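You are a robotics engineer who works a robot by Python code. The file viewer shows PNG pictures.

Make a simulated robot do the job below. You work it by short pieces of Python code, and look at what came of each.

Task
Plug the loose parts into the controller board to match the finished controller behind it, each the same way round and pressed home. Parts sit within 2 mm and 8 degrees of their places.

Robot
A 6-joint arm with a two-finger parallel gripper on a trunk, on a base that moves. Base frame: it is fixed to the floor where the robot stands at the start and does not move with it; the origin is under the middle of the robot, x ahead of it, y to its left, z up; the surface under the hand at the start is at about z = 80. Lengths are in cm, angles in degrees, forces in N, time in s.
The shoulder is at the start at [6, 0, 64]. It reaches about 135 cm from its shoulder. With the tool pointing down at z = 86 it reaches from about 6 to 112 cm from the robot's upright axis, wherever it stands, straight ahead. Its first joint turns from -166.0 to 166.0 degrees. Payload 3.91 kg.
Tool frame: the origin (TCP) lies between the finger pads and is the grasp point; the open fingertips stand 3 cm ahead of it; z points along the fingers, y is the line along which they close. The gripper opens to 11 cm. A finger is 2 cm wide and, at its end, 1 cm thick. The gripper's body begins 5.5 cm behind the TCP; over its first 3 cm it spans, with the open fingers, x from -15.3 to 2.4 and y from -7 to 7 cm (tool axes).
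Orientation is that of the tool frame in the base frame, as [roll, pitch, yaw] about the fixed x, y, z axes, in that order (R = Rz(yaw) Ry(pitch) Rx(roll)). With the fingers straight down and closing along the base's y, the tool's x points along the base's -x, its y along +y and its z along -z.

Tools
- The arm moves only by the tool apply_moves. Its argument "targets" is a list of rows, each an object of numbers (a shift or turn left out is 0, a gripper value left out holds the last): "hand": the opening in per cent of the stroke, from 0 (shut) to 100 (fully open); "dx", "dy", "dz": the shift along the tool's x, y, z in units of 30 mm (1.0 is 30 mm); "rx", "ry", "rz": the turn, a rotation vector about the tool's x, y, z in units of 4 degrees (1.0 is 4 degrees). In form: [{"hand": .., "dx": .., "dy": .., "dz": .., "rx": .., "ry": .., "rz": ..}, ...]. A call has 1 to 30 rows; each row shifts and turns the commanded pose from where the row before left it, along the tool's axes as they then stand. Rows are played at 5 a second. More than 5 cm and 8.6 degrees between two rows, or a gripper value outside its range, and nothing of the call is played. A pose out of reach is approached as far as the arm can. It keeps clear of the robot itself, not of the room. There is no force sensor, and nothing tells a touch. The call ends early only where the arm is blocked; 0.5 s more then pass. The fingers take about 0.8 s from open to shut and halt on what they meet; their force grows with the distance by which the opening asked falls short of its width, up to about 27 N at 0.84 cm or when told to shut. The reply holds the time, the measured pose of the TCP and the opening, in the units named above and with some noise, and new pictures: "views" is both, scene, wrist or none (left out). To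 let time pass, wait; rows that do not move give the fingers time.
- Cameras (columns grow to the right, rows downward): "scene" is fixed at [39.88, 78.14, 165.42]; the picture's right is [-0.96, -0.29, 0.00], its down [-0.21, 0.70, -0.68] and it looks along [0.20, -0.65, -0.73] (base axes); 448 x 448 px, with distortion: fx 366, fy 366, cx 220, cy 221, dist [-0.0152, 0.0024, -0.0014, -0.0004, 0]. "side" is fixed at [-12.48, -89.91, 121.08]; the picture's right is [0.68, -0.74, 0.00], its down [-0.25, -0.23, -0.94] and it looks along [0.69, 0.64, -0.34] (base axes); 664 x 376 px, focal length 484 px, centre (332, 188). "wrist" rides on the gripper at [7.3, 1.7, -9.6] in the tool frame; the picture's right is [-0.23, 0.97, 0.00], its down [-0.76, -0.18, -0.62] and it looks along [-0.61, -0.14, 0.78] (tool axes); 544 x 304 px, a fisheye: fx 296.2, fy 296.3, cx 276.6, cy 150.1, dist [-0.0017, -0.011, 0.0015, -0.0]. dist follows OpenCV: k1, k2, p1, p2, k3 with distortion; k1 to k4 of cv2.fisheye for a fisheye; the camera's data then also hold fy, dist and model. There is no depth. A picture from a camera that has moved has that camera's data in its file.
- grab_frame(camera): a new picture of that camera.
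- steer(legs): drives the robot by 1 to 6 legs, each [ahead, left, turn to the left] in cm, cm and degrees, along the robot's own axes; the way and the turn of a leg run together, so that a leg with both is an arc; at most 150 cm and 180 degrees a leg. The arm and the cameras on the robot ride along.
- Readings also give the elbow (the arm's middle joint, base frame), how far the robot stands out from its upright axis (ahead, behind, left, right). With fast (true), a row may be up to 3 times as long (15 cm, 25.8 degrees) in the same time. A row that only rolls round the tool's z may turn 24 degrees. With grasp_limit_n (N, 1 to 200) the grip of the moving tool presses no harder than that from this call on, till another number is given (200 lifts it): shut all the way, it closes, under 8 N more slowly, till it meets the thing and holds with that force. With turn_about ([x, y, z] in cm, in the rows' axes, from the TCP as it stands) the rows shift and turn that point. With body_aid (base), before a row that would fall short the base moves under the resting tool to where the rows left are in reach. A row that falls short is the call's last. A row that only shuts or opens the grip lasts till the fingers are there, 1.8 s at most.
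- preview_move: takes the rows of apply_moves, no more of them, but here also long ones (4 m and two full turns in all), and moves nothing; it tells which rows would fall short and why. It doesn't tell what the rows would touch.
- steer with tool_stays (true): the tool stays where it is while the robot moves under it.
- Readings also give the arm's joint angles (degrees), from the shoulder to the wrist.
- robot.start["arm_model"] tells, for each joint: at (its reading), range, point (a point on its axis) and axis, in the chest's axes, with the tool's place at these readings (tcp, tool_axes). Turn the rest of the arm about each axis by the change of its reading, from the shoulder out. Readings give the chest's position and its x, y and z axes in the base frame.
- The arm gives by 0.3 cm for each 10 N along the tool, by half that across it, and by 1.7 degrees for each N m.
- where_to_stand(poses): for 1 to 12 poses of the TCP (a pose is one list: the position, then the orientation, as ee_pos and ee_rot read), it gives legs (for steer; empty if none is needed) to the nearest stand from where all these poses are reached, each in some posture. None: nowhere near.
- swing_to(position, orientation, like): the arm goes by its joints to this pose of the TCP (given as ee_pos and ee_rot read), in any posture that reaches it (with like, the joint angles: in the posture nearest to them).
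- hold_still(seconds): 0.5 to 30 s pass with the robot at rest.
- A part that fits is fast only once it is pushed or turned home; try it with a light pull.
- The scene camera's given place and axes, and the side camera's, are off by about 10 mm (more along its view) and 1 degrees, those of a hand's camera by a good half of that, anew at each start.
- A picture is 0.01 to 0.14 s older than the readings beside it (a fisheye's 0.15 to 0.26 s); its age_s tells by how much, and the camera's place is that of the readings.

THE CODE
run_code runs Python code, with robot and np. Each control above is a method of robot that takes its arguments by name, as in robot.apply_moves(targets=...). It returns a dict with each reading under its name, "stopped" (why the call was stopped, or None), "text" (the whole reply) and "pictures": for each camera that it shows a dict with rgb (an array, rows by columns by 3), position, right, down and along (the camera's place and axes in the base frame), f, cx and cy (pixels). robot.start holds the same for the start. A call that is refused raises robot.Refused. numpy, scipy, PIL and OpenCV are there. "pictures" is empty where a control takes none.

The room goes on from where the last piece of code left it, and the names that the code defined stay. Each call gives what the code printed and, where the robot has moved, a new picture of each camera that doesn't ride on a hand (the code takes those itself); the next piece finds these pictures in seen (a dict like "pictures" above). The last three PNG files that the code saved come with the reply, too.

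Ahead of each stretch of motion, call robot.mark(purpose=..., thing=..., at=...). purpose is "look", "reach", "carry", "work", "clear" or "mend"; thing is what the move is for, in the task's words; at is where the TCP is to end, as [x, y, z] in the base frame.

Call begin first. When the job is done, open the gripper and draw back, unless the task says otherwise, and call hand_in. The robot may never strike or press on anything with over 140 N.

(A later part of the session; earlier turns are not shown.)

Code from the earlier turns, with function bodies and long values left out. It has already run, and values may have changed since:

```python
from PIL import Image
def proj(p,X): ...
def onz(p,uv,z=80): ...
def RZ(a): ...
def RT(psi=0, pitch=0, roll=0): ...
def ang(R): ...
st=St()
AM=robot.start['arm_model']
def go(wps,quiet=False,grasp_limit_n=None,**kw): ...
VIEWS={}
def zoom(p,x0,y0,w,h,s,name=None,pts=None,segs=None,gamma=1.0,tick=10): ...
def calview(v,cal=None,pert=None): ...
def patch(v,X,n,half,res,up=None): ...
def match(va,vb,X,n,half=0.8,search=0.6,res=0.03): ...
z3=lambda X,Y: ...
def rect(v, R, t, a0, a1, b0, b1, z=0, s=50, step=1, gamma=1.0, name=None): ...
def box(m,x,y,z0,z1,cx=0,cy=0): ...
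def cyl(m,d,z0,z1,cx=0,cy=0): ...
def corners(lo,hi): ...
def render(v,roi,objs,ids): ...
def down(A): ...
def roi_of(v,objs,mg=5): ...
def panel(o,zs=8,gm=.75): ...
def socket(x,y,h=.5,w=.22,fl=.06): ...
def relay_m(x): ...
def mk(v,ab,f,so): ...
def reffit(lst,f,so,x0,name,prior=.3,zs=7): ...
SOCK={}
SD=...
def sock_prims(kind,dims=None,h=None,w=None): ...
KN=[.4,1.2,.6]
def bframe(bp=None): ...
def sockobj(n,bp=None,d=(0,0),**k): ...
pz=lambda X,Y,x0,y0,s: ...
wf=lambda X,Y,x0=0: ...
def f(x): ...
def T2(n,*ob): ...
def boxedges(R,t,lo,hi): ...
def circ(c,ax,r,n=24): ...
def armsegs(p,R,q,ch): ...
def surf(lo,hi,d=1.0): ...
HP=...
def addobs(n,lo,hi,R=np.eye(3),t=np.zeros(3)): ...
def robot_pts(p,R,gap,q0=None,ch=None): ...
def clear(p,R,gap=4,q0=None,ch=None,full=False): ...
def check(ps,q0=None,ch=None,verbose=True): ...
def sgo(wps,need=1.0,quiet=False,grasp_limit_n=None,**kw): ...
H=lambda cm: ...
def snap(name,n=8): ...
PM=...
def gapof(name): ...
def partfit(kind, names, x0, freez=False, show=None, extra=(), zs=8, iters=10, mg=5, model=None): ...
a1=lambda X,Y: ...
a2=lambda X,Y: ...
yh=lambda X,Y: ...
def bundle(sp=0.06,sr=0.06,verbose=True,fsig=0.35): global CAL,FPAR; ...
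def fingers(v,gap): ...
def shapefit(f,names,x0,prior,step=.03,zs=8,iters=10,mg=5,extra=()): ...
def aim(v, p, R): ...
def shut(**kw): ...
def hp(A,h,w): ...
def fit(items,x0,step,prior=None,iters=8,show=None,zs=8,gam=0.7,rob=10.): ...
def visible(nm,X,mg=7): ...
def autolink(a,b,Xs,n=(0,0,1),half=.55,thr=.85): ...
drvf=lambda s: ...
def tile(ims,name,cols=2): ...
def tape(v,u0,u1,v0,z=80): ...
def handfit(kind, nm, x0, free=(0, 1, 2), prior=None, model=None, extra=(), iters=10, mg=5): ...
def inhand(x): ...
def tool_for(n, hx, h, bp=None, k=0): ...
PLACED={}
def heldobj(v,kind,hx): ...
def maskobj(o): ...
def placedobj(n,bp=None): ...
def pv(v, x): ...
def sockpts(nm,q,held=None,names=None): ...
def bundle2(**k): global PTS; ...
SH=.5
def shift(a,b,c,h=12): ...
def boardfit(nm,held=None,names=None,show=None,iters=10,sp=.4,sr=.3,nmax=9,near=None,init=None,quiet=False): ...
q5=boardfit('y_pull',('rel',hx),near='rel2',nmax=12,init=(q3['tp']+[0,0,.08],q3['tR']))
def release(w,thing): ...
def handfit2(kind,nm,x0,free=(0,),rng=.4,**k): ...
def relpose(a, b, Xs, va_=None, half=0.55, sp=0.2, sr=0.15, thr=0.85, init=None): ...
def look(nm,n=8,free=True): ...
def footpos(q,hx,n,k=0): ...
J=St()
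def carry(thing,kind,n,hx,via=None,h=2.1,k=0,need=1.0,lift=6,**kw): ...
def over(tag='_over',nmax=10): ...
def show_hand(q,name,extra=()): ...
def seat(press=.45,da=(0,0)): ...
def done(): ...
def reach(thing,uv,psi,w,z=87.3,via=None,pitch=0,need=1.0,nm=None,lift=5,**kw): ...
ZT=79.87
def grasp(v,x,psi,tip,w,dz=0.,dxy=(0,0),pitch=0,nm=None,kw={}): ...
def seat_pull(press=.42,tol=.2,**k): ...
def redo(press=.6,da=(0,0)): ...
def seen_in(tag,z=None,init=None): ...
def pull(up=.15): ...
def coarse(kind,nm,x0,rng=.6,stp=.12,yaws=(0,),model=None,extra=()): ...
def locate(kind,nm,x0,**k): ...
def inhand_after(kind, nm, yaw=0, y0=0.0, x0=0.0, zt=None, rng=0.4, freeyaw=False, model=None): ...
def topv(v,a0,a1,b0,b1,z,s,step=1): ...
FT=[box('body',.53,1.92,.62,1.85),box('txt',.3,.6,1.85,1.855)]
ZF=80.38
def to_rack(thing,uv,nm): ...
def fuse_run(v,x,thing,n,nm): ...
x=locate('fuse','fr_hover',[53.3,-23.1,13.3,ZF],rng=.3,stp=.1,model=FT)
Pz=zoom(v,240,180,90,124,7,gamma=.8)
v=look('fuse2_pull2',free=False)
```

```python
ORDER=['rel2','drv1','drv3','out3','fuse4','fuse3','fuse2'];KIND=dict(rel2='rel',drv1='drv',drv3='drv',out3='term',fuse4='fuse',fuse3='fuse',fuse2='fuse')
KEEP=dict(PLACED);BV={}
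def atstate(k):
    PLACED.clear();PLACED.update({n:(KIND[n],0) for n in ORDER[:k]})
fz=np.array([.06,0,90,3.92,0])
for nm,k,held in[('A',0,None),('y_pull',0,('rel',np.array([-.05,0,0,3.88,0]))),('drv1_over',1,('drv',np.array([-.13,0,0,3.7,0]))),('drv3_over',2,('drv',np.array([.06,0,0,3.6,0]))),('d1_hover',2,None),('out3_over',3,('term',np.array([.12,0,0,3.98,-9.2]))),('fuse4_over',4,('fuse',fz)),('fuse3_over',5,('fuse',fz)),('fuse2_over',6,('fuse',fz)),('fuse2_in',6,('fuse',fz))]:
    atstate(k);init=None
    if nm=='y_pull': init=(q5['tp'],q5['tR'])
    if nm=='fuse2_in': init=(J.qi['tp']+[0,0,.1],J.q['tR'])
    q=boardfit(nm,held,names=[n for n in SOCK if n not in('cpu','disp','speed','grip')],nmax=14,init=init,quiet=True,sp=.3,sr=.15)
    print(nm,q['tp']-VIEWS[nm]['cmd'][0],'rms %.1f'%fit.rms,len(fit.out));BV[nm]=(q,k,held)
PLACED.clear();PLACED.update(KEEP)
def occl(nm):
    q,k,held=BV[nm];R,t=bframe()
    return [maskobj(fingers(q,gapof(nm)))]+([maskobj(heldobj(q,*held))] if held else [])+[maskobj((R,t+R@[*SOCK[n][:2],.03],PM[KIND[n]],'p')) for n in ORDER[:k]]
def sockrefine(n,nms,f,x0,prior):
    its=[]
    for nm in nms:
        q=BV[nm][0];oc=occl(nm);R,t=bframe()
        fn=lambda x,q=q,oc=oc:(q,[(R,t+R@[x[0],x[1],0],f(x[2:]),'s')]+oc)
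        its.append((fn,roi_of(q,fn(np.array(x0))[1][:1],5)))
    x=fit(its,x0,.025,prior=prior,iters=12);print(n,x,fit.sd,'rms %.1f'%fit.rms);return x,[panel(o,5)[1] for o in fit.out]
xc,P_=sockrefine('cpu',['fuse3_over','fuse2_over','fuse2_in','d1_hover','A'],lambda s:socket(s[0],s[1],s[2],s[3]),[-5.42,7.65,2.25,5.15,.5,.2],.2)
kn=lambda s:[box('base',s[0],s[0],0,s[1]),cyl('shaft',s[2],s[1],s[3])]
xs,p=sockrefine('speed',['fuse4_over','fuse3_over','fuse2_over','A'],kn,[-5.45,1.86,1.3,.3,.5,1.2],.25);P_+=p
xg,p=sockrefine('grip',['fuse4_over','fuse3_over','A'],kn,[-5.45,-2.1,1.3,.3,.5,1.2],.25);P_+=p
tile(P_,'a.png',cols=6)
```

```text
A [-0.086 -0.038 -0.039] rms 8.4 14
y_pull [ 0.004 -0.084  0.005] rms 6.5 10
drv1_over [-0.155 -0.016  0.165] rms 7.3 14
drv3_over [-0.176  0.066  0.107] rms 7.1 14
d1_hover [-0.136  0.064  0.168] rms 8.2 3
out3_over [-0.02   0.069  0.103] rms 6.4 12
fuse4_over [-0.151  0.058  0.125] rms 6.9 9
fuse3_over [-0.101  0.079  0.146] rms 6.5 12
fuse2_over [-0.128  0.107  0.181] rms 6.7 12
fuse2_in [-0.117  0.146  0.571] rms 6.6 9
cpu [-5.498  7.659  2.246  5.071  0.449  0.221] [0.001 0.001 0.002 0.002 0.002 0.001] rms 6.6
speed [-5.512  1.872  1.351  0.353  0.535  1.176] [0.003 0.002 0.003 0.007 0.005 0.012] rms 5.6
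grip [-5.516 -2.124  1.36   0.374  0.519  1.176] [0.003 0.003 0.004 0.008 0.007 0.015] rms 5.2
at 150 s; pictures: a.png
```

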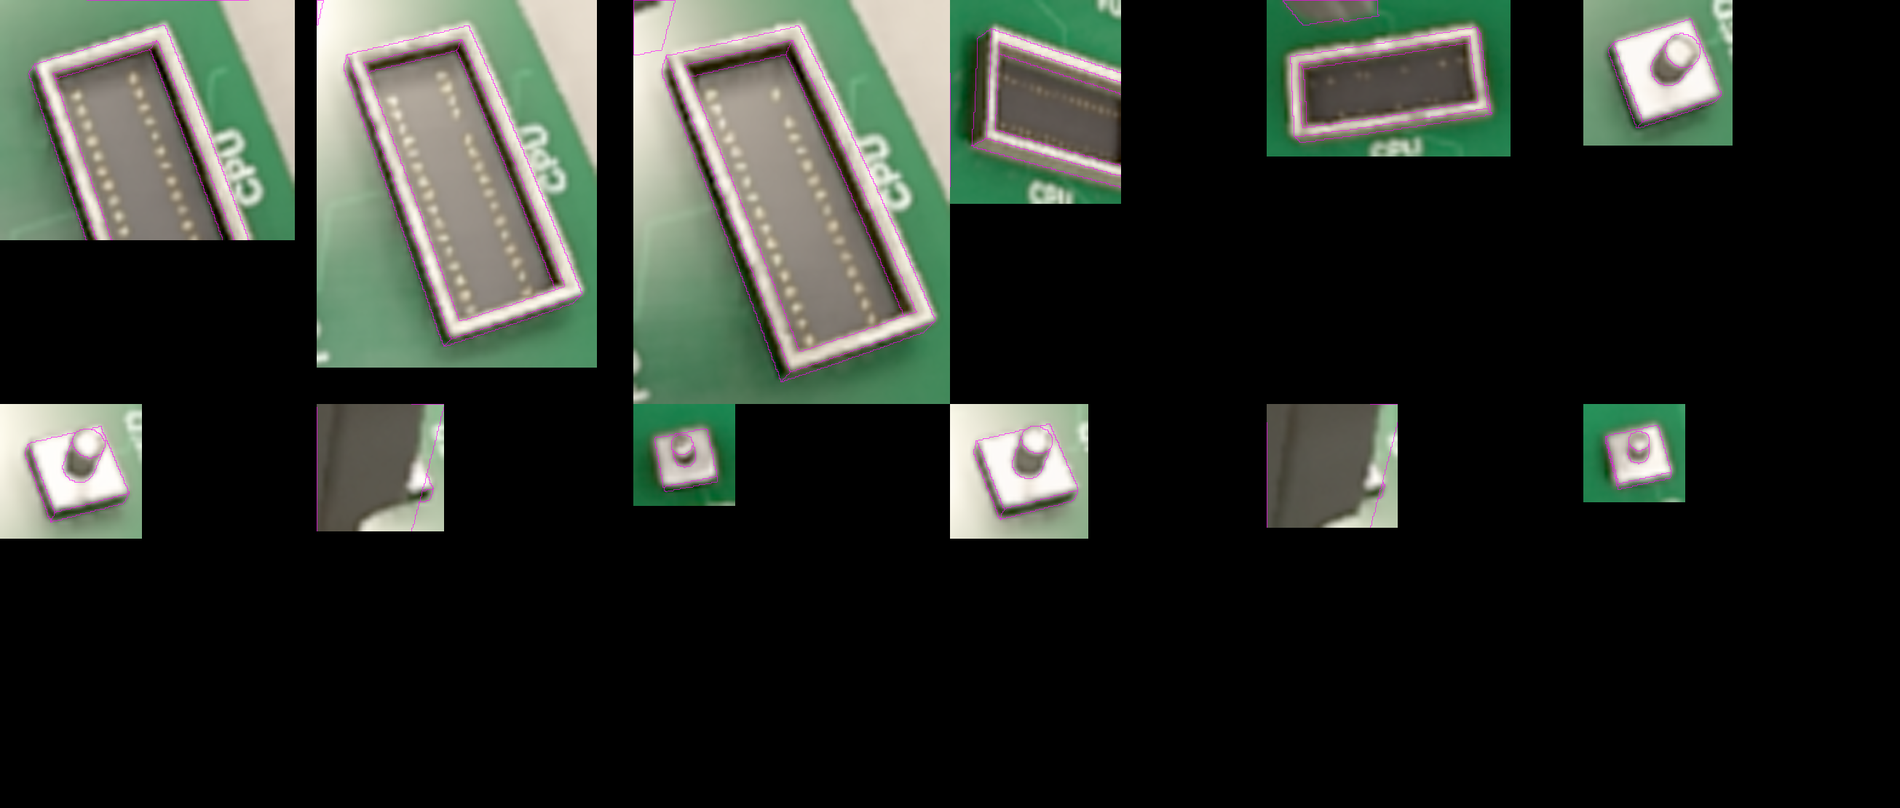

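```python
SOCK['cpu'][:2]=[-5.495,7.66];SD['cpu']=[2.25,5.08];SOCK['speed'][:2]=[-5.51,1.87];SOCK['grip'][:2]=[-5.51,-2.12];SD['knob']=[1.35,1.35];KN[:]=[.36,1.18,.53]
_bf=boardfit
def boardfit(nm,held=None,names=None,**k): return _bf(nm,held,names=names or list(SOCK),**k)
def pull(up=.17):
    q0=J.qi;z=q0['tp'][2];give=(q0['tp']-st.p)-(J.q['tp']-VIEWS[J.nm]['cmd'][0]);h0=J.d[2]
    go([(st.p+[0,0,give[2]+up],None)],acc=.3,vmax=.35,vend=.2,quiet=True);seen_in('_pull',z+.05,q0)
    Rb_,tb=bframe();pts=[proj(q0,tb+Rb_@[*SOCK[n][:2],SH])[0] for n in SOCK]
    sh=[shift(J.n+'_in',J.n+'_pull',c,10)[:2] for c in pts if 30<c[0]<510 and 205<c[1]<284]
    print('rose by %.3f'%(J.d[2]-h0),'picture shift',np.round(np.median(sh,0),2) if sh else None)
    tile([zoom(VIEWS[J.n+k],230,150,100,90,8,gamma=.7) for k in('_in','_pull')],'c.png');return J.d[2]-h0
done()
v=to_rack('tan 5 A fuse',(52.44,-19.38),'ft_hover')
x=locate('fuse','ft_hover',[52.44,-19.38,13.3,ZF],rng=.3,stp=.1,model=FT);Pz=zoom(v,240,180,90,80,9,gamma=.8)
assert np.hypot(x[0]-52.44,x[1]+19.38)<.25
fuse_run(v,x,'tan 5 A fuse','fuse1','ft_grip');Image.fromarray(Pz).save('b.png')
```

```text
rows 20 nearest [(2.2, 'finger', 'pin2', 11), (4.7, 'finger', 'pin0', 9), (7.4, 'finger', 'pin1', 12)] joint margin 30 ik 0.00
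t156.0 n20 cmd [ 52.565 -19.38   87.72 ] [-76.7  -0.    0. ] err [-0.082  0.111  0.11 ] [-0.069  0.292 -0.2  ] gap 2.12
fuse [ 52.511 -19.322  10.722  80.38 ] sd [0.005 0.012 0.412] rms 6.6
t158.7 n1 cmd [ 52.654 -19.353  84.197] [-76.621   0.035  -0.39 ] err [-0.191  0.13   0.243] [-0.278  0.025  0.221] gap 0.43
[ 0.06   0.    90.     3.836  0.035]
rows 24 nearest [(3.6, 'finger', 'pin2', 9), (5.3, 'finger', 'pin0', 11), (7.7, 'finger', 'pin1', 8)] joint margin 28 ik 0.00
t165.3 n24 cmd [59.177 47.033 87.103] [-90.149   0.035   0.   ] err [-0.15   0.068  0.167] [-0.065  0.     0.249] gap 0.43
board 10 [0.    0.063 0.045 0.021 0.056 0.078] sd [0.003 0.003 0.003 0.024 0.018 0.014] rms 6.9
gap 0.43 seen-cmd [-0.138  0.05   0.128]
foot vs socket (a,b,h) [-0.022  0.048  2.148] yaw,pitch,roll [ 0.339  0.132 -0.028]
at 166 s; pictures: scene, side, a.png, c.png, b.png
```

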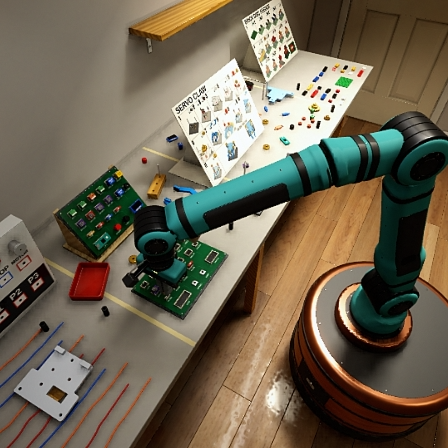

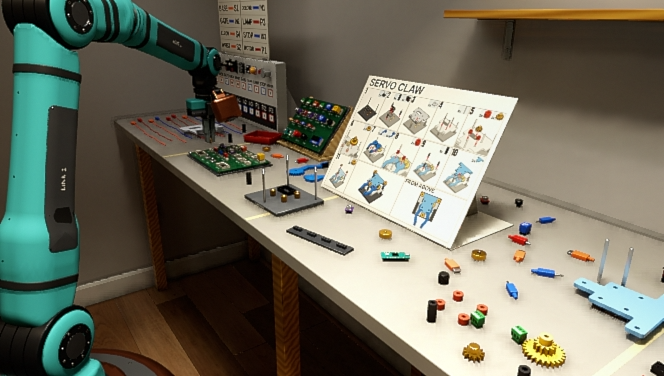

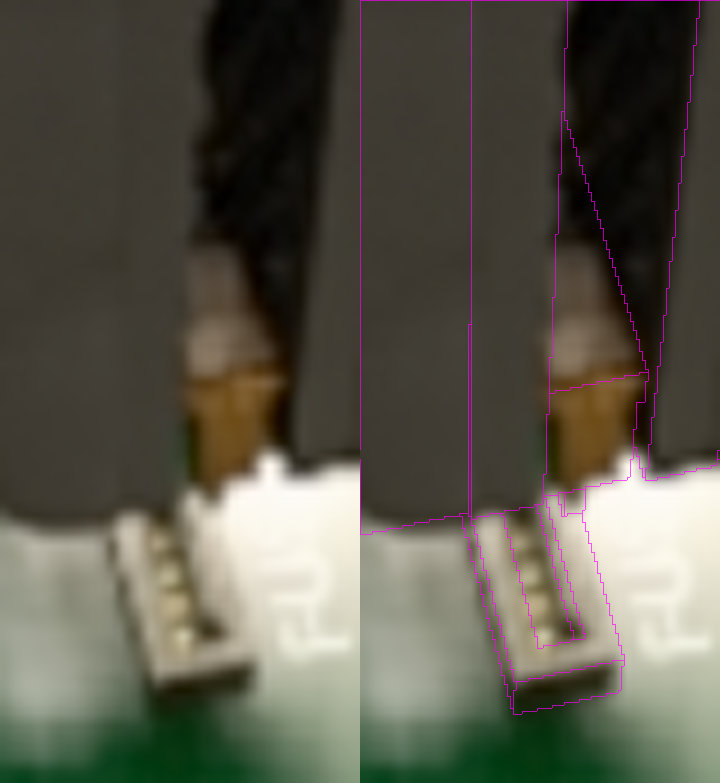

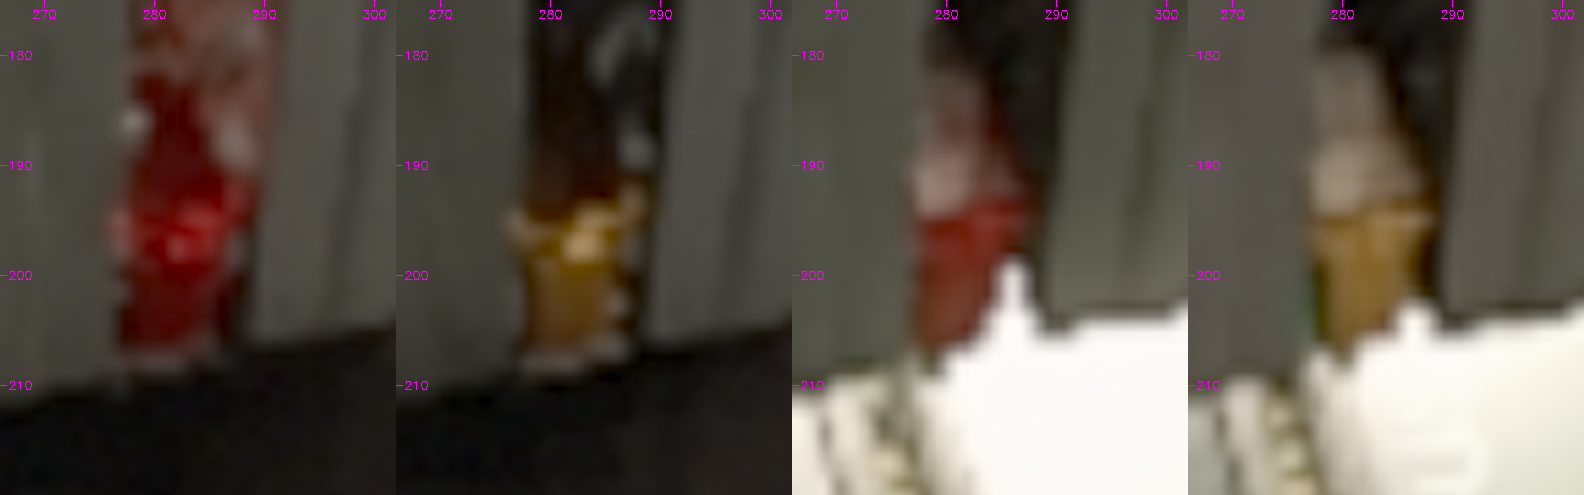

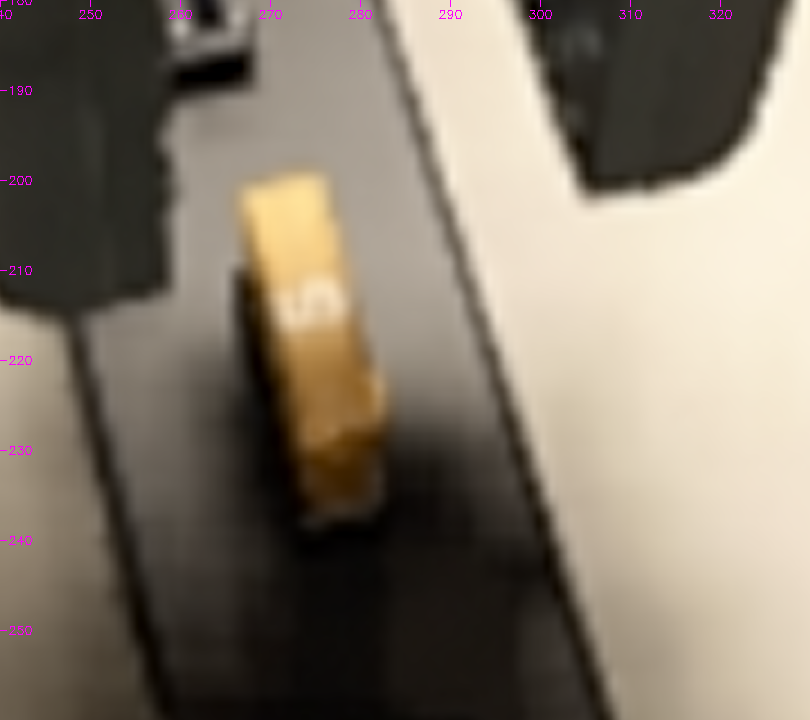

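```python
import inspect
J.hx[0]=.08; J.hx[3]=3.86
seat_pull(.5)
```

```text
t167.6 n8 cmd [59.19  47.003 84.509] [-90.488   0.007  -0.131] err [-0.126  0.117  0.681] [0.008 0.131 0.088] gap 0.43
foot vs socket (a,b,h) [ 0.003 -0.017 -0.075] yaw,pitch,roll [-0.135 -0.019 -0.016]
give [ 0.002 -0.016  0.395] by readings 0.51 rms 6.8 gap 0.43 tool over board 3.785
foot vs socket (a,b,h) [-0.004 -0.003 -0.049] yaw,pitch,roll [-0.147  0.048 -0.101]
give [-0.     0.004 -0.144] by readings -0.05 rms 6.8 gap 0.43 tool over board 3.811
rose by 0.027 picture shift [-0.12  0.  ]
at 170 s; pictures: scene, side, a.png, c.png
```

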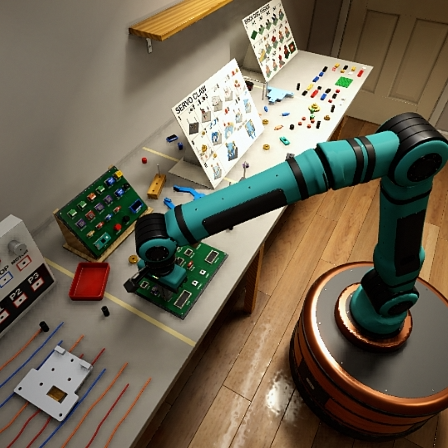

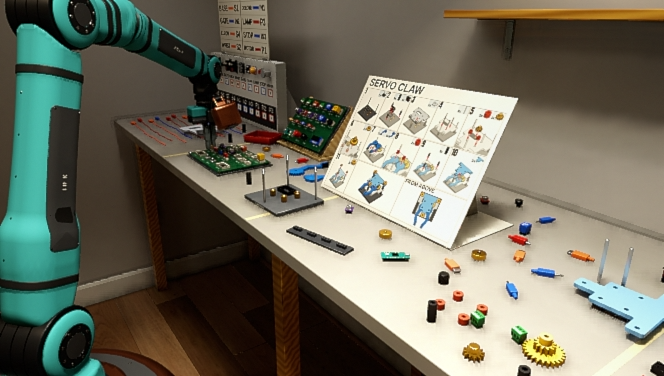

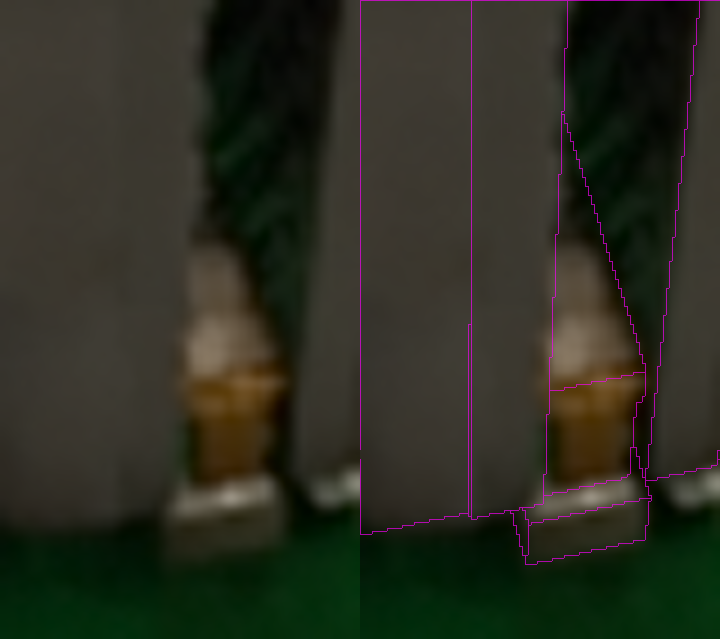

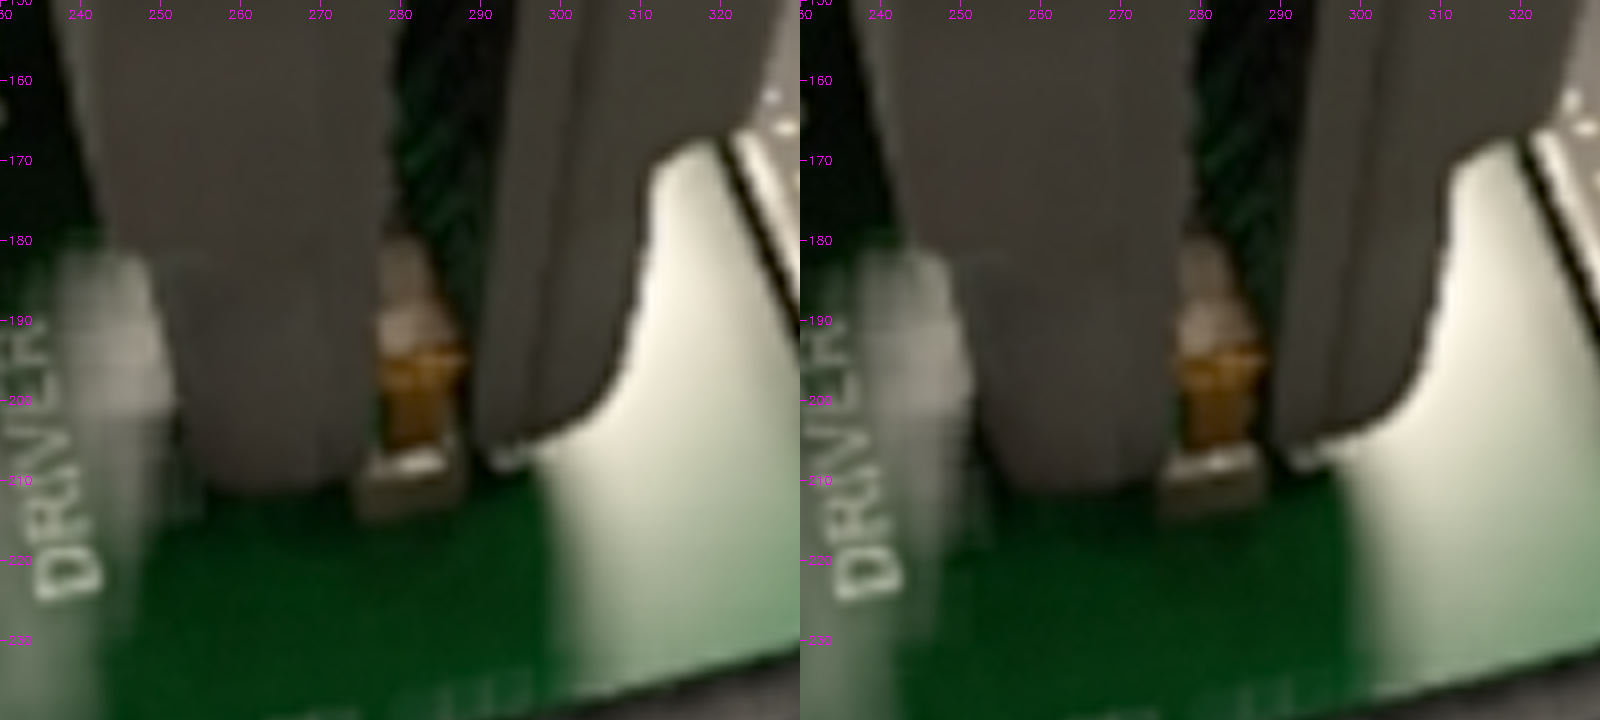

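```python
print(list(VIEWS))
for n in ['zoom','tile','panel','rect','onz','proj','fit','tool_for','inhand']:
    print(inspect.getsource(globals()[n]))
print(PM['drv'])
v=calview(VIEWS['fb_hover']);print(proj(v,[65.3,-14.7,80.5]))
tile([zoom(VIEWS['fb_hover'],20,205,90,80,9)],'a.png')
print(SOCK,SD)
```

```text
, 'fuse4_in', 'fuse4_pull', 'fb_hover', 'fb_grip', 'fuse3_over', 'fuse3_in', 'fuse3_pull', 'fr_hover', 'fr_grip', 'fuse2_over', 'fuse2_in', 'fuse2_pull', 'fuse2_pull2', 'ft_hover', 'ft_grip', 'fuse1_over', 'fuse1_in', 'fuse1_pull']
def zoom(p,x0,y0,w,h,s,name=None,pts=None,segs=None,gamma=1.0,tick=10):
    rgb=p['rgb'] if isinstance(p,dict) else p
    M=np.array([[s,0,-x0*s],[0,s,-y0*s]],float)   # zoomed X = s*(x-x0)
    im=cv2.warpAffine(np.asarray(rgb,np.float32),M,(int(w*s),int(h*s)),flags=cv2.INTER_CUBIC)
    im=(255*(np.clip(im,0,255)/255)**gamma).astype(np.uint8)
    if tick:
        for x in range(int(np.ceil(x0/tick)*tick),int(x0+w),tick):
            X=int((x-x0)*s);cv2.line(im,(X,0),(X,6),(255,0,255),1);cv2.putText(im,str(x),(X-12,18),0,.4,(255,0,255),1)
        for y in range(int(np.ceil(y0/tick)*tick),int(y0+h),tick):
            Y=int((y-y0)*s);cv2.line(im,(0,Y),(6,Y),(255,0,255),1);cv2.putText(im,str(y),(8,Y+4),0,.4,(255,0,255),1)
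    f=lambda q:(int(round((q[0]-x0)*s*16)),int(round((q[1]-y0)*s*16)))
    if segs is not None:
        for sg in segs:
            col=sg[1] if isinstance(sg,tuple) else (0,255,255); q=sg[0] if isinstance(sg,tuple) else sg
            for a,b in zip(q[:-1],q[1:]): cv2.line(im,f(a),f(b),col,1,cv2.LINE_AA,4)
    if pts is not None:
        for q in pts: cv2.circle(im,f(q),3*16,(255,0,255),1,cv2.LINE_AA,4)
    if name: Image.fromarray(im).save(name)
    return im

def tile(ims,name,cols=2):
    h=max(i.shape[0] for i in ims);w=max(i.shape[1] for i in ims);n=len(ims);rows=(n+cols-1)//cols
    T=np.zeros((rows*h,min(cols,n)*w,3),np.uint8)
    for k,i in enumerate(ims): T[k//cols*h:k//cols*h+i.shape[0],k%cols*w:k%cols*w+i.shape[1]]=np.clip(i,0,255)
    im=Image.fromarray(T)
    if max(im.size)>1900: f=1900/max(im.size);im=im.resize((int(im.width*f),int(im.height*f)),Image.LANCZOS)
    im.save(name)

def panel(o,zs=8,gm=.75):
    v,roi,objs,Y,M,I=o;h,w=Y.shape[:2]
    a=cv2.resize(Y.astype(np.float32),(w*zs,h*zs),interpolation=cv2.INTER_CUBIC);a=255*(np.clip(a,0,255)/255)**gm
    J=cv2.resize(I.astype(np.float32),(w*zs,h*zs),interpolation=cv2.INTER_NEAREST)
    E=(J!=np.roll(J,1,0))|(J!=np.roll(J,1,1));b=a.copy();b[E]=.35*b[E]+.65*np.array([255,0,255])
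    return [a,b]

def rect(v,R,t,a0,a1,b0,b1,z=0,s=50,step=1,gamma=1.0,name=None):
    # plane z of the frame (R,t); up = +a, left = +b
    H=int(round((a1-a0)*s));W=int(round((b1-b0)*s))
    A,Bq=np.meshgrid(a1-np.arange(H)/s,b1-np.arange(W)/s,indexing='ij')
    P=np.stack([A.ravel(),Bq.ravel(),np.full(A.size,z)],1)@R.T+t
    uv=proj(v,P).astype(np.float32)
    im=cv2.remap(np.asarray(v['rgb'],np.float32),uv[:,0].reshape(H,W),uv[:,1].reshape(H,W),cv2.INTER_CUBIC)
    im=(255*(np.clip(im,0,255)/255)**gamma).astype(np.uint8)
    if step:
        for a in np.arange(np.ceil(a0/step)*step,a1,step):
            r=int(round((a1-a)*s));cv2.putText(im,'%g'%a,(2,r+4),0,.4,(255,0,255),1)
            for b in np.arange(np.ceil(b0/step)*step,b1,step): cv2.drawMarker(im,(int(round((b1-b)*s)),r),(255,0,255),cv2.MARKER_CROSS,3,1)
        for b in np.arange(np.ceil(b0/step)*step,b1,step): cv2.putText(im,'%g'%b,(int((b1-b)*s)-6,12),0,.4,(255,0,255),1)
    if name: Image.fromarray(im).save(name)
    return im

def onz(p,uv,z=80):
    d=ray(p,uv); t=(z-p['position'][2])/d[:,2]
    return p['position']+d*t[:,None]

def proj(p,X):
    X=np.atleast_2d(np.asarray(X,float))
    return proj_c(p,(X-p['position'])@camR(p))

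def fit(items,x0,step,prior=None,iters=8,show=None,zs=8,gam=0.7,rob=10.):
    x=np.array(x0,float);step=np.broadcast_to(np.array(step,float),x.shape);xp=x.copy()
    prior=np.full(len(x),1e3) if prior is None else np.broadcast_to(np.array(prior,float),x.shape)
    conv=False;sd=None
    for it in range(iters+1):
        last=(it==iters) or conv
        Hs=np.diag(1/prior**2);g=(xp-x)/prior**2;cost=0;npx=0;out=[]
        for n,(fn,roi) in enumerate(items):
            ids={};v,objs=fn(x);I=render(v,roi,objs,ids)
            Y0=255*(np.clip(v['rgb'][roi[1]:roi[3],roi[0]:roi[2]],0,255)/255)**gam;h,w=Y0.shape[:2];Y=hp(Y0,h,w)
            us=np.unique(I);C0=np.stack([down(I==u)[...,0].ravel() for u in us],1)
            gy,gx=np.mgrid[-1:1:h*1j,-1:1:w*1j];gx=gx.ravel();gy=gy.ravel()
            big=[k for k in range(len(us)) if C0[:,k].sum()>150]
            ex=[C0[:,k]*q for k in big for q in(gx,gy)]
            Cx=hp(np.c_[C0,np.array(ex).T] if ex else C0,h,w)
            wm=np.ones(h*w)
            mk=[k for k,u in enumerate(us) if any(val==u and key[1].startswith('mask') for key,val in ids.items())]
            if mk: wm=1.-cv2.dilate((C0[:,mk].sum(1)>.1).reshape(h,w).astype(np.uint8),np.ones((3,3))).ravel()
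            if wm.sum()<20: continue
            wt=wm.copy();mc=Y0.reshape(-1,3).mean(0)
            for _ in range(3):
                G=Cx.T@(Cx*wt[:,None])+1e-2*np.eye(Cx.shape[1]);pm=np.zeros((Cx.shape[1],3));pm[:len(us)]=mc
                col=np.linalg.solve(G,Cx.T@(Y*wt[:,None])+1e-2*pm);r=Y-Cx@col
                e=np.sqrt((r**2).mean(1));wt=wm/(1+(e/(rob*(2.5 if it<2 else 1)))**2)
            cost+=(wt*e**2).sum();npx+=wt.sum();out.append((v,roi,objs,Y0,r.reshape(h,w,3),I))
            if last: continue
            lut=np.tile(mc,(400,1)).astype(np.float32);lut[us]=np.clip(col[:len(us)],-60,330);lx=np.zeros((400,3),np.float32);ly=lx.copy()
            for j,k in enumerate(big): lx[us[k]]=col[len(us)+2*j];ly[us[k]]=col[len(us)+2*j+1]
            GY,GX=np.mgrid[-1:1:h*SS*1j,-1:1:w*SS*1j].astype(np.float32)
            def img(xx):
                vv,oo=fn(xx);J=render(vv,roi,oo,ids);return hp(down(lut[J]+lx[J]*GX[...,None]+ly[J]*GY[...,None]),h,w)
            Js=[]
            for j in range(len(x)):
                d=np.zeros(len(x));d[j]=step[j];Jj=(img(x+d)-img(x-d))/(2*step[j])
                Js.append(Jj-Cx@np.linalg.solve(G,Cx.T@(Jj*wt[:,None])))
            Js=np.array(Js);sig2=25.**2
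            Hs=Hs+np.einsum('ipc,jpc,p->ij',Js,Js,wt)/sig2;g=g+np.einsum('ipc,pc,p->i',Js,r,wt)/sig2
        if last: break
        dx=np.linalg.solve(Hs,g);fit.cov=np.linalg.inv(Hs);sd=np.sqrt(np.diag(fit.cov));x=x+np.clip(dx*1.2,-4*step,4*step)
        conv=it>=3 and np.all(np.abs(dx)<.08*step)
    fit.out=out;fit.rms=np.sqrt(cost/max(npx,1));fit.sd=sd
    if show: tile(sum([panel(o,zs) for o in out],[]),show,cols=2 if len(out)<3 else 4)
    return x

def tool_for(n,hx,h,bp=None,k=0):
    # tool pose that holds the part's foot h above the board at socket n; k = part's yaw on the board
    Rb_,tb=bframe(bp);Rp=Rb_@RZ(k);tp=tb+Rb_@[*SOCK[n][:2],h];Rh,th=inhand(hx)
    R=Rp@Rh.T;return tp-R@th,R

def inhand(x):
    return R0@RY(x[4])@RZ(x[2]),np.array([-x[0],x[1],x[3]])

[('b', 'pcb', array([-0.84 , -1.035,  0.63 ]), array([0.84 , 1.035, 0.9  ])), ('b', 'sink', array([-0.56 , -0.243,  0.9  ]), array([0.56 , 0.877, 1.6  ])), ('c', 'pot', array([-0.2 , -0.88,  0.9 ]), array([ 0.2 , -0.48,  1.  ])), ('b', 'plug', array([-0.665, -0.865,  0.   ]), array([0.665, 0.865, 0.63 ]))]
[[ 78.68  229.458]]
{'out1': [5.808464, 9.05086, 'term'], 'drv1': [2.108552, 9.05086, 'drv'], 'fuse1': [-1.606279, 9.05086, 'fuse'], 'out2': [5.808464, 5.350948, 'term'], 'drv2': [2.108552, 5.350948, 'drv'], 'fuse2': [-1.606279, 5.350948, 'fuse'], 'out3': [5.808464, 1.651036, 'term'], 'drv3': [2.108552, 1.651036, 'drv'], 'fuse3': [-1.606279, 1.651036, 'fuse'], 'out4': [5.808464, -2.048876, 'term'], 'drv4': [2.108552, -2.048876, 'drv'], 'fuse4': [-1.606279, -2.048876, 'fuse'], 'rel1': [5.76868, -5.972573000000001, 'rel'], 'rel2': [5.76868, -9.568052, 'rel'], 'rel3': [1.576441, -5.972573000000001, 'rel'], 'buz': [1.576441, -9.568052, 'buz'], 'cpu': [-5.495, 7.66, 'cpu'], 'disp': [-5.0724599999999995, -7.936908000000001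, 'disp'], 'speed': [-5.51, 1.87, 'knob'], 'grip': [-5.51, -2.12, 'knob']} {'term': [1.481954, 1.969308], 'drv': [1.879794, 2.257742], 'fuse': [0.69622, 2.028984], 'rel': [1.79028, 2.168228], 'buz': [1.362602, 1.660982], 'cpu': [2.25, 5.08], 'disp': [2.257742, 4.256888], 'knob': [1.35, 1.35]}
at 170 s; pictures: a.png
```

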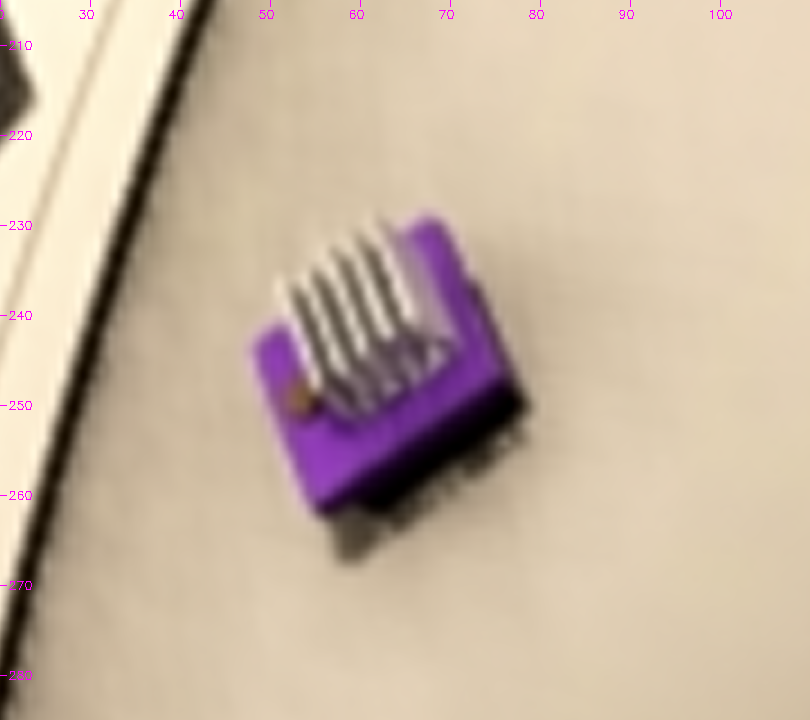

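```python
v=calview(VIEWS['fb_hover'])
c=onz(v,np.array([[48,243],[69,228],[77,246],[55,262],[53.2,249.3]]),ZT+.9);print(c)
m=c[:4].mean(0);d=c[4]-m;th=np.degrees(np.arctan2(d[1],d[0]))+90;print(m,th)
x=partfit('drv',['fb_hover'],[m[0],m[1],th,ZT],show='b.png')
xd4=x
for psi in (x[2],x[2]-180,x[2]-90,x[2]+90):
  for pitch in (0,):
    R=RT(psi,pitch);p=np.array([x[0],x[1],ZT+1.08])-R@[0,0,3]
    print(round(psi),clear(p,R,3)[0],clear(p,R,3)[1],clear(p+[0,0,4],R,3)[0])
```

```text
[[ 67.611 -13.175  80.77 ]
 [ 66.013 -14.599  80.77 ]
 [ 64.833 -13.352  80.77 ]
 [ 66.43  -11.889  80.77 ]
 [ 66.922 -12.784  80.77 ]]
[ 66.222 -13.254  80.77 ] 123.86959396430294
drv [ 66.292 -13.206 131.823  79.87 ] sd [0.006 0.005 0.359] rms 5.8
132 [(1.2, 'brown', 'pin1'), (1.7, 'finger', 'poster'), (2.9, 'brown', 'pin2')] [ 25.822   5.619   0.    108.486   0.203  65.872 214.276] [(3.6, 'finger', 'poster'), (4.6, 'brown', 'pin1'), (4.9, 'rail', 'poster')]
-48 [(-0.2, 'brown', 'poster'), (1.7, 'finger', 'poster'), (2.1, 'brown', 'prop')] [ 25.828   5.622   0.    108.482   0.203  65.872  34.27 ] [(-0.1, 'brown', 'poster'), (1.5, 'brown', 'prop'), (3.6, 'finger', 'poster')]
42 [(-0.2, 'brown', 'poster'), (1.2, 'brown', 'prop'), (1.7, 'rail', 'pin1')] [ 25.823   5.623   0.    108.48    0.203  65.873 -55.725] [(-0.2, 'brown', 'poster'), (0.6, 'brown', 'prop'), (3.7, 'finger', 'poster')]
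222 [(1.4, 'cam', 'poster'), (1.7, 'rail', 'pin1'), (1.8, 'finger', 'poster')] [ 25.826   5.618   0.    108.487   0.203  65.872 124.272] [(3.4, 'cam', 'poster'), (3.7, 'finger', 'poster'), (4.0, 'cam', 'prop')]
at 170 s; pictures: b.png
```

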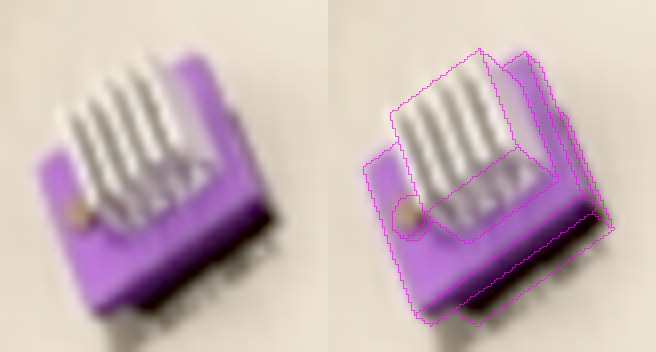

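```python
print(AM['range'],st.last['joint angles'])
print({k:(P.min(0),P.max(0)) for k,P in HP.items()})
x=xd4
for psi in (x[2],x[2]+90):
  for pitch in (-20,-15,-10,0,10,15,20):
    R=RT(psi,pitch);p=np.array([x[0],x[1],ZT+1.08])-R@[0,0,3]
    print(round(psi),pitch,clear(p,R,2.6)[0],clear(p+[0,0,4],R,3)[0][:2])
for yaw in (0,-90):
    p,R=tool_for('drv4',[0,0,yaw,4.1,0],0);print(ang(R),clear(p,R,1)[:2])
```

```text
[[-164.0, 164.0], [-84.0, 118.0], [0.0, 0.0], [2.0, 147.0], [-164.0, 164.0], [-115.0, 115.0], [-172.0, 172.0]] [-28.9, 12.2, 0.0, 98.5, -0.2, 69.3, 131.4]
{'rail': (array([-1.8, -6.2, -7.4]), array([ 1.8,  6.2, -5.3])), 'teal': (array([ -2.4,  -6. , -10. ]), array([ 2.4,  6. , -7.4])), 'cam': (array([  3. ,   0.4, -13.3]), array([ 9.7,  3.5, -8.9])), 'brown': (array([-15.3,  -2.5, -13.6]), array([-3. ,  2.5, -5.3])), 'neck': (array([ -3.5,  -3.5, -18. ]), array([  3.5,   3.5, -10.5]))}
132 -20 [(-0.2, 'brown', 'pin2'), (0.4, 'brown', 'pin1'), (1.9, 'teal', 'pin1')] [(0.7, 'brown', 'pin2'), (3.1, 'brown', 'pin1')]
132 -15 [(0.5, 'brown', 'pin2'), (1.1, 'brown', 'pin1'), (1.9, 'finger', 'poster')] [(1.3, 'brown', 'pin2'), (3.2, 'brown', 'pin1')]
132 -10 [(1.3, 'brown', 'pin2'), (1.6, 'brown', 'pin1'), (1.9, 'finger', 'poster')] [(2.4, 'brown', 'pin2'), (3.5, 'brown', 'pin1')]
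132 0 [(1.2, 'brown', 'pin1'), (1.8, 'finger', 'poster'), (2.9, 'brown', 'pin2')] [(3.6, 'finger', 'poster'), (4.6, 'brown', 'pin1')]
132 10 [(1.7, 'finger', 'poster'), (1.9, 'rail', 'poster'), (2.1, 'brown', 'pin1')] [(3.6, 'finger', 'poster'), (3.9, 'rail', 'poster')]
132 15 [(1.3, 'rail', 'poster'), (1.4, 'cam', 'poster'), (1.7, 'finger', 'poster')] [(3.3, 'cam', 'poster'), (3.3, 'rail', 'poster')]
132 20 [(0.4, 'cam', 'poster'), (0.8, 'rail', 'poster'), (1.0, 'teal', 'poster')] [(2.4, 'cam', 'poster'), (2.8, 'rail', 'poster')]
222 -20 [(2.1, 'finger', 'poster'), (3.5, 'brown', 'table'), (3.9, 'rail', 'pin1')] [(3.9, 'finger', 'poster'), (5.1, 'finger', 'pin1')]
222 -15 [(2.0, 'finger', 'poster'), (3.3, 'rail', 'pin1'), (4.4, 'teal', 'pin1')] [(3.9, 'finger', 'poster'), (4.9, 'finger', 'pin1')]
222 -10 [(2.0, 'finger', 'poster'), (2.7, 'rail', 'pin1'), (3.6, 'cam', 'poster')] [(3.8, 'finger', 'poster'), (4.8, 'finger', 'pin1')]
222 0 [(1.4, 'cam', 'poster'), (1.7, 'rail', 'pin1'), (1.9, 'finger', 'poster')] [(3.4, 'cam', 'poster'), (3.7, 'finger', 'poster')]
222 10 [(-0.2, 'cam', 'poster'), (1.1, 'rail', 'pin1'), (1.8, 'finger', 'poster')] [(1.3, 'cam', 'poster'), (2.3, 'cam', 'prop')]
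222 15 [(-0.2, 'cam', 'poster'), (1.1, 'rail', 'pin1'), (1.5, 'rail', 'poster')] [(0.2, 'cam', 'poster'), (1.4, 'cam', 'prop')]
222 20 [(-0.2, 'cam', 'poster'), (0.9, 'rail', 'poster'), (1.0, 'teal', 'poster')] [(-0.2, 'cam', 'poster'), (0.9, 'cam', 'prop')]
[-0.149 -0.     0.   ] ([(7.1, 'brown', 'model'), (10.3, 'brown', 'modelstand'), (10.6, 'brown', 'table')], array([-19.003,   8.966,   0.   , 102.671,   0.118,  68.217,  31.111]))
[89.851 -0.     0.   ] ([(10.6, 'brown', 'table'), (10.6, 'rail', 'table'), (11.2, 'brown', 'pin6')], array([-19.007,   8.967,   0.   , 102.669,   0.118,  68.217, 301.116]))
at 170 s; pictures: none, as the robot has not moved
```

```python
done()
x=xd4;psi=x[2]+90-360;dxy=(RZ(x[2])@[0,.317,0])[:2]
v=reach('purple driver',x[:2]+dxy,psi,2.6,z=86.3,pitch=-5,via=[(st.p+[0,0,6],None),((60,14,94.5),RT(-118,-3),H(2.6)),((64,-10.5,94),RT(psi,-5))],nm='d4_hover',need=1.5)
x=locate('drv','d4_hover',xd4,rng=.36)
Image.fromarray(np.clip(v['rgb'],0,255).astype(np.uint8)).resize((1632,912)).save('a.png')
```

```text
rows 20 nearest [(2.3, 'finger', 'pin1', 13), (2.5, 'finger', 'pin0', 10), (3.1, 'finger', 'poster', 19)] joint margin 39 ik 0.00
t175.5 n20 cmd [ 65.986 -13.591  86.209] [-138.177   -5.       0.   ] err [-0.076  0.274  0.121] [0.082 0.207 0.094] gap 2.63
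drv [ 66.324 -13.257 132.046  79.87 ] sd [0.005 0.005 0.307] rms 6.3
at 176 s; pictures: scene, side, b.png, a.png
```

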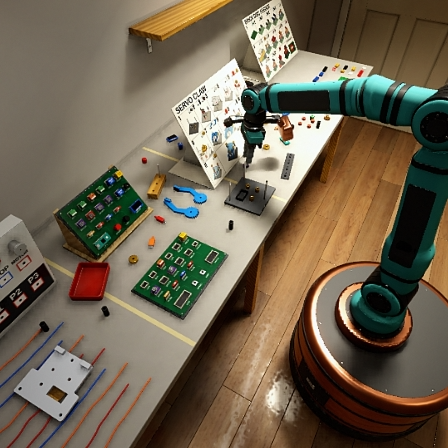

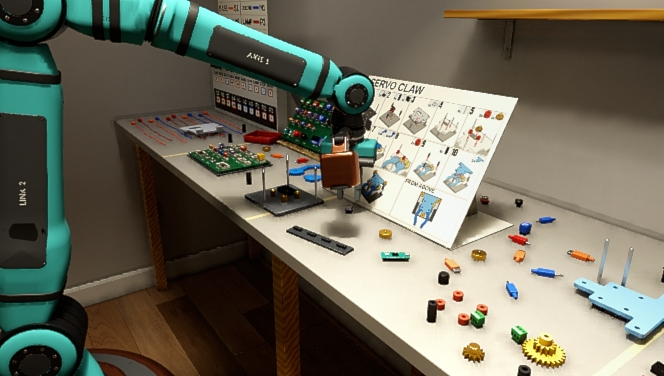

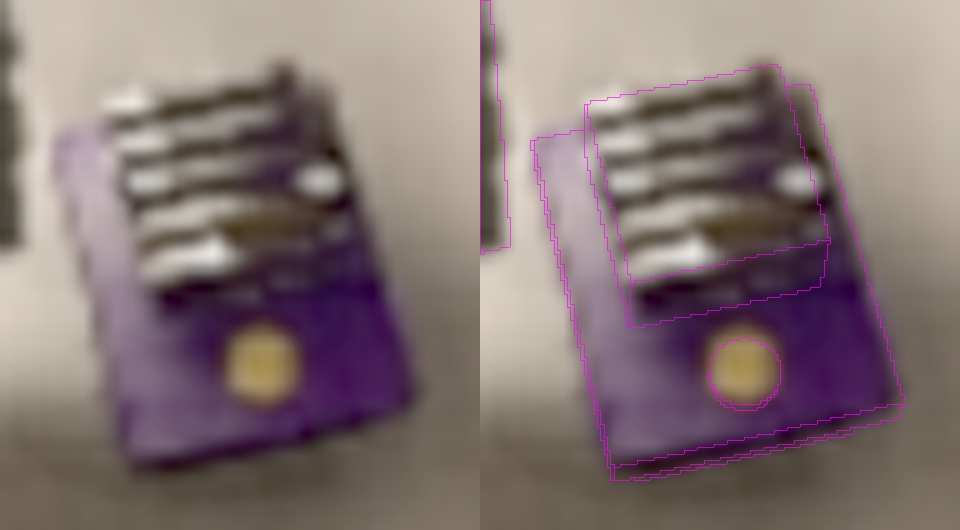

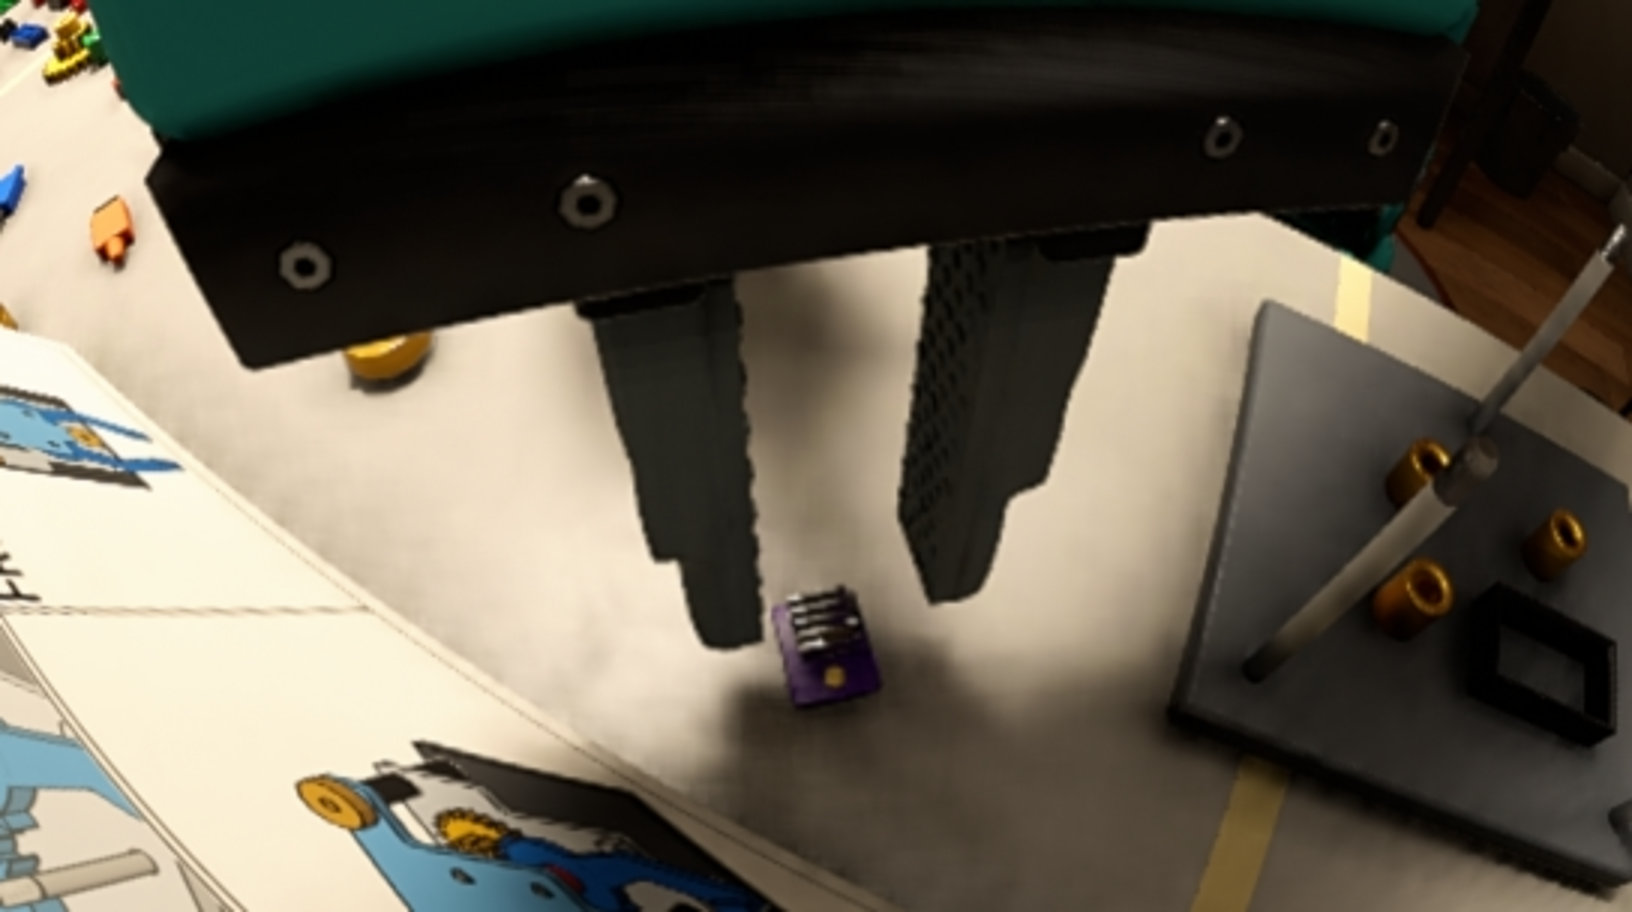

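```python
psi=x[2]+90-360;dxy=(RZ(x[2])@[0,.3,0])[:2]
v=grasp(v,x,psi,1.1,2.2,dxy=dxy,pitch=-5,nm='d4_grip')
hx=inhand_after('drv','d4_grip',yaw=-90,x0=-.3,rng=.3)
```

```text
t177.8 n1 cmd [ 66.048 -13.649  83.897] [-138.047   -5.244   -0.269] err [-0.239  0.177  0.123] [-0.044  0.155 -0.072] gap 1.01
in hand [ -0.164   0.    -90.      4.139  -5.244] slide [-0.267] tips over foot 1.12 rms 3.9 gap 1.0
at 178 s; pictures: scene, side, c.png
```

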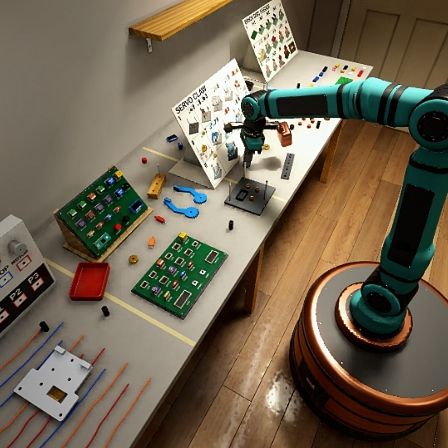

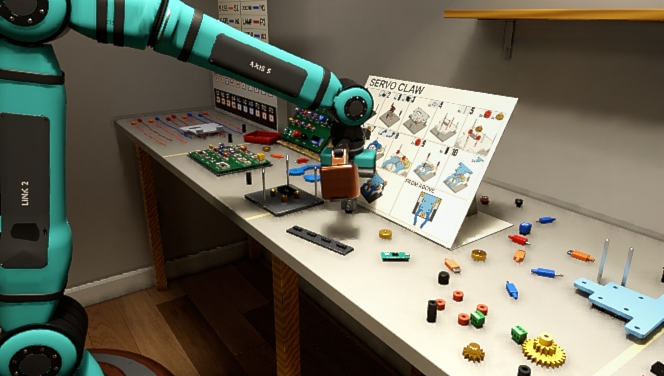

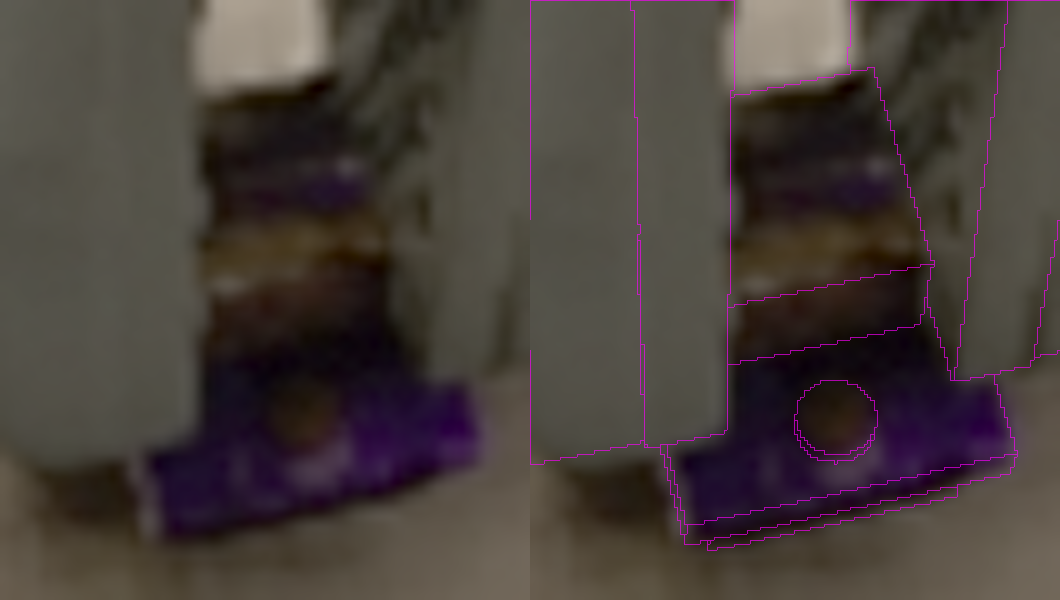

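```python
q=carry('purple driver','drv','drv4',hx,via=[(st.p+[-.3,0,5],None),((63,-11,95.3),RT(-112,-5)),((58,9,95.3),RT(-25,-5)),((61,29,93),RT(60,-5))],need=1.5)
```

```text
rows 34 nearest [(3.0, 'rail', 'pin1', 0), (3.3, 'cam', 'poster', 0), (3.3, 'finger', 'poster', 0)] joint margin 34 ik 0.00
t184.9 n30 cmd [62.399 34.556 91.029] [82.403 -5.184  0.012] err [-0.224  0.333  0.211] [-0.014  0.014 -0.103] gap 1.0
t187.1 n4 cmd [62.864 36.403 87.374] [89.851 -5.244  0.   ] err [-0.244  0.237  0.166] [-0.255  0.101 -0.261] gap 1.0
board 10 [-0.04   0.032  0.032 -0.053 -0.094 -0.061] sd [0.002 0.003 0.003 0.022 0.017 0.01 ] rms 7.1
gap 1.0 seen-cmd [-0.237  0.087  0.138]
foot vs socket (a,b,h) [-0.109  0.077  2.159] yaw,pitch,roll [-0.162 -0.062 -0.136]
at 188 s; pictures: scene, side, b.png, a.png
```

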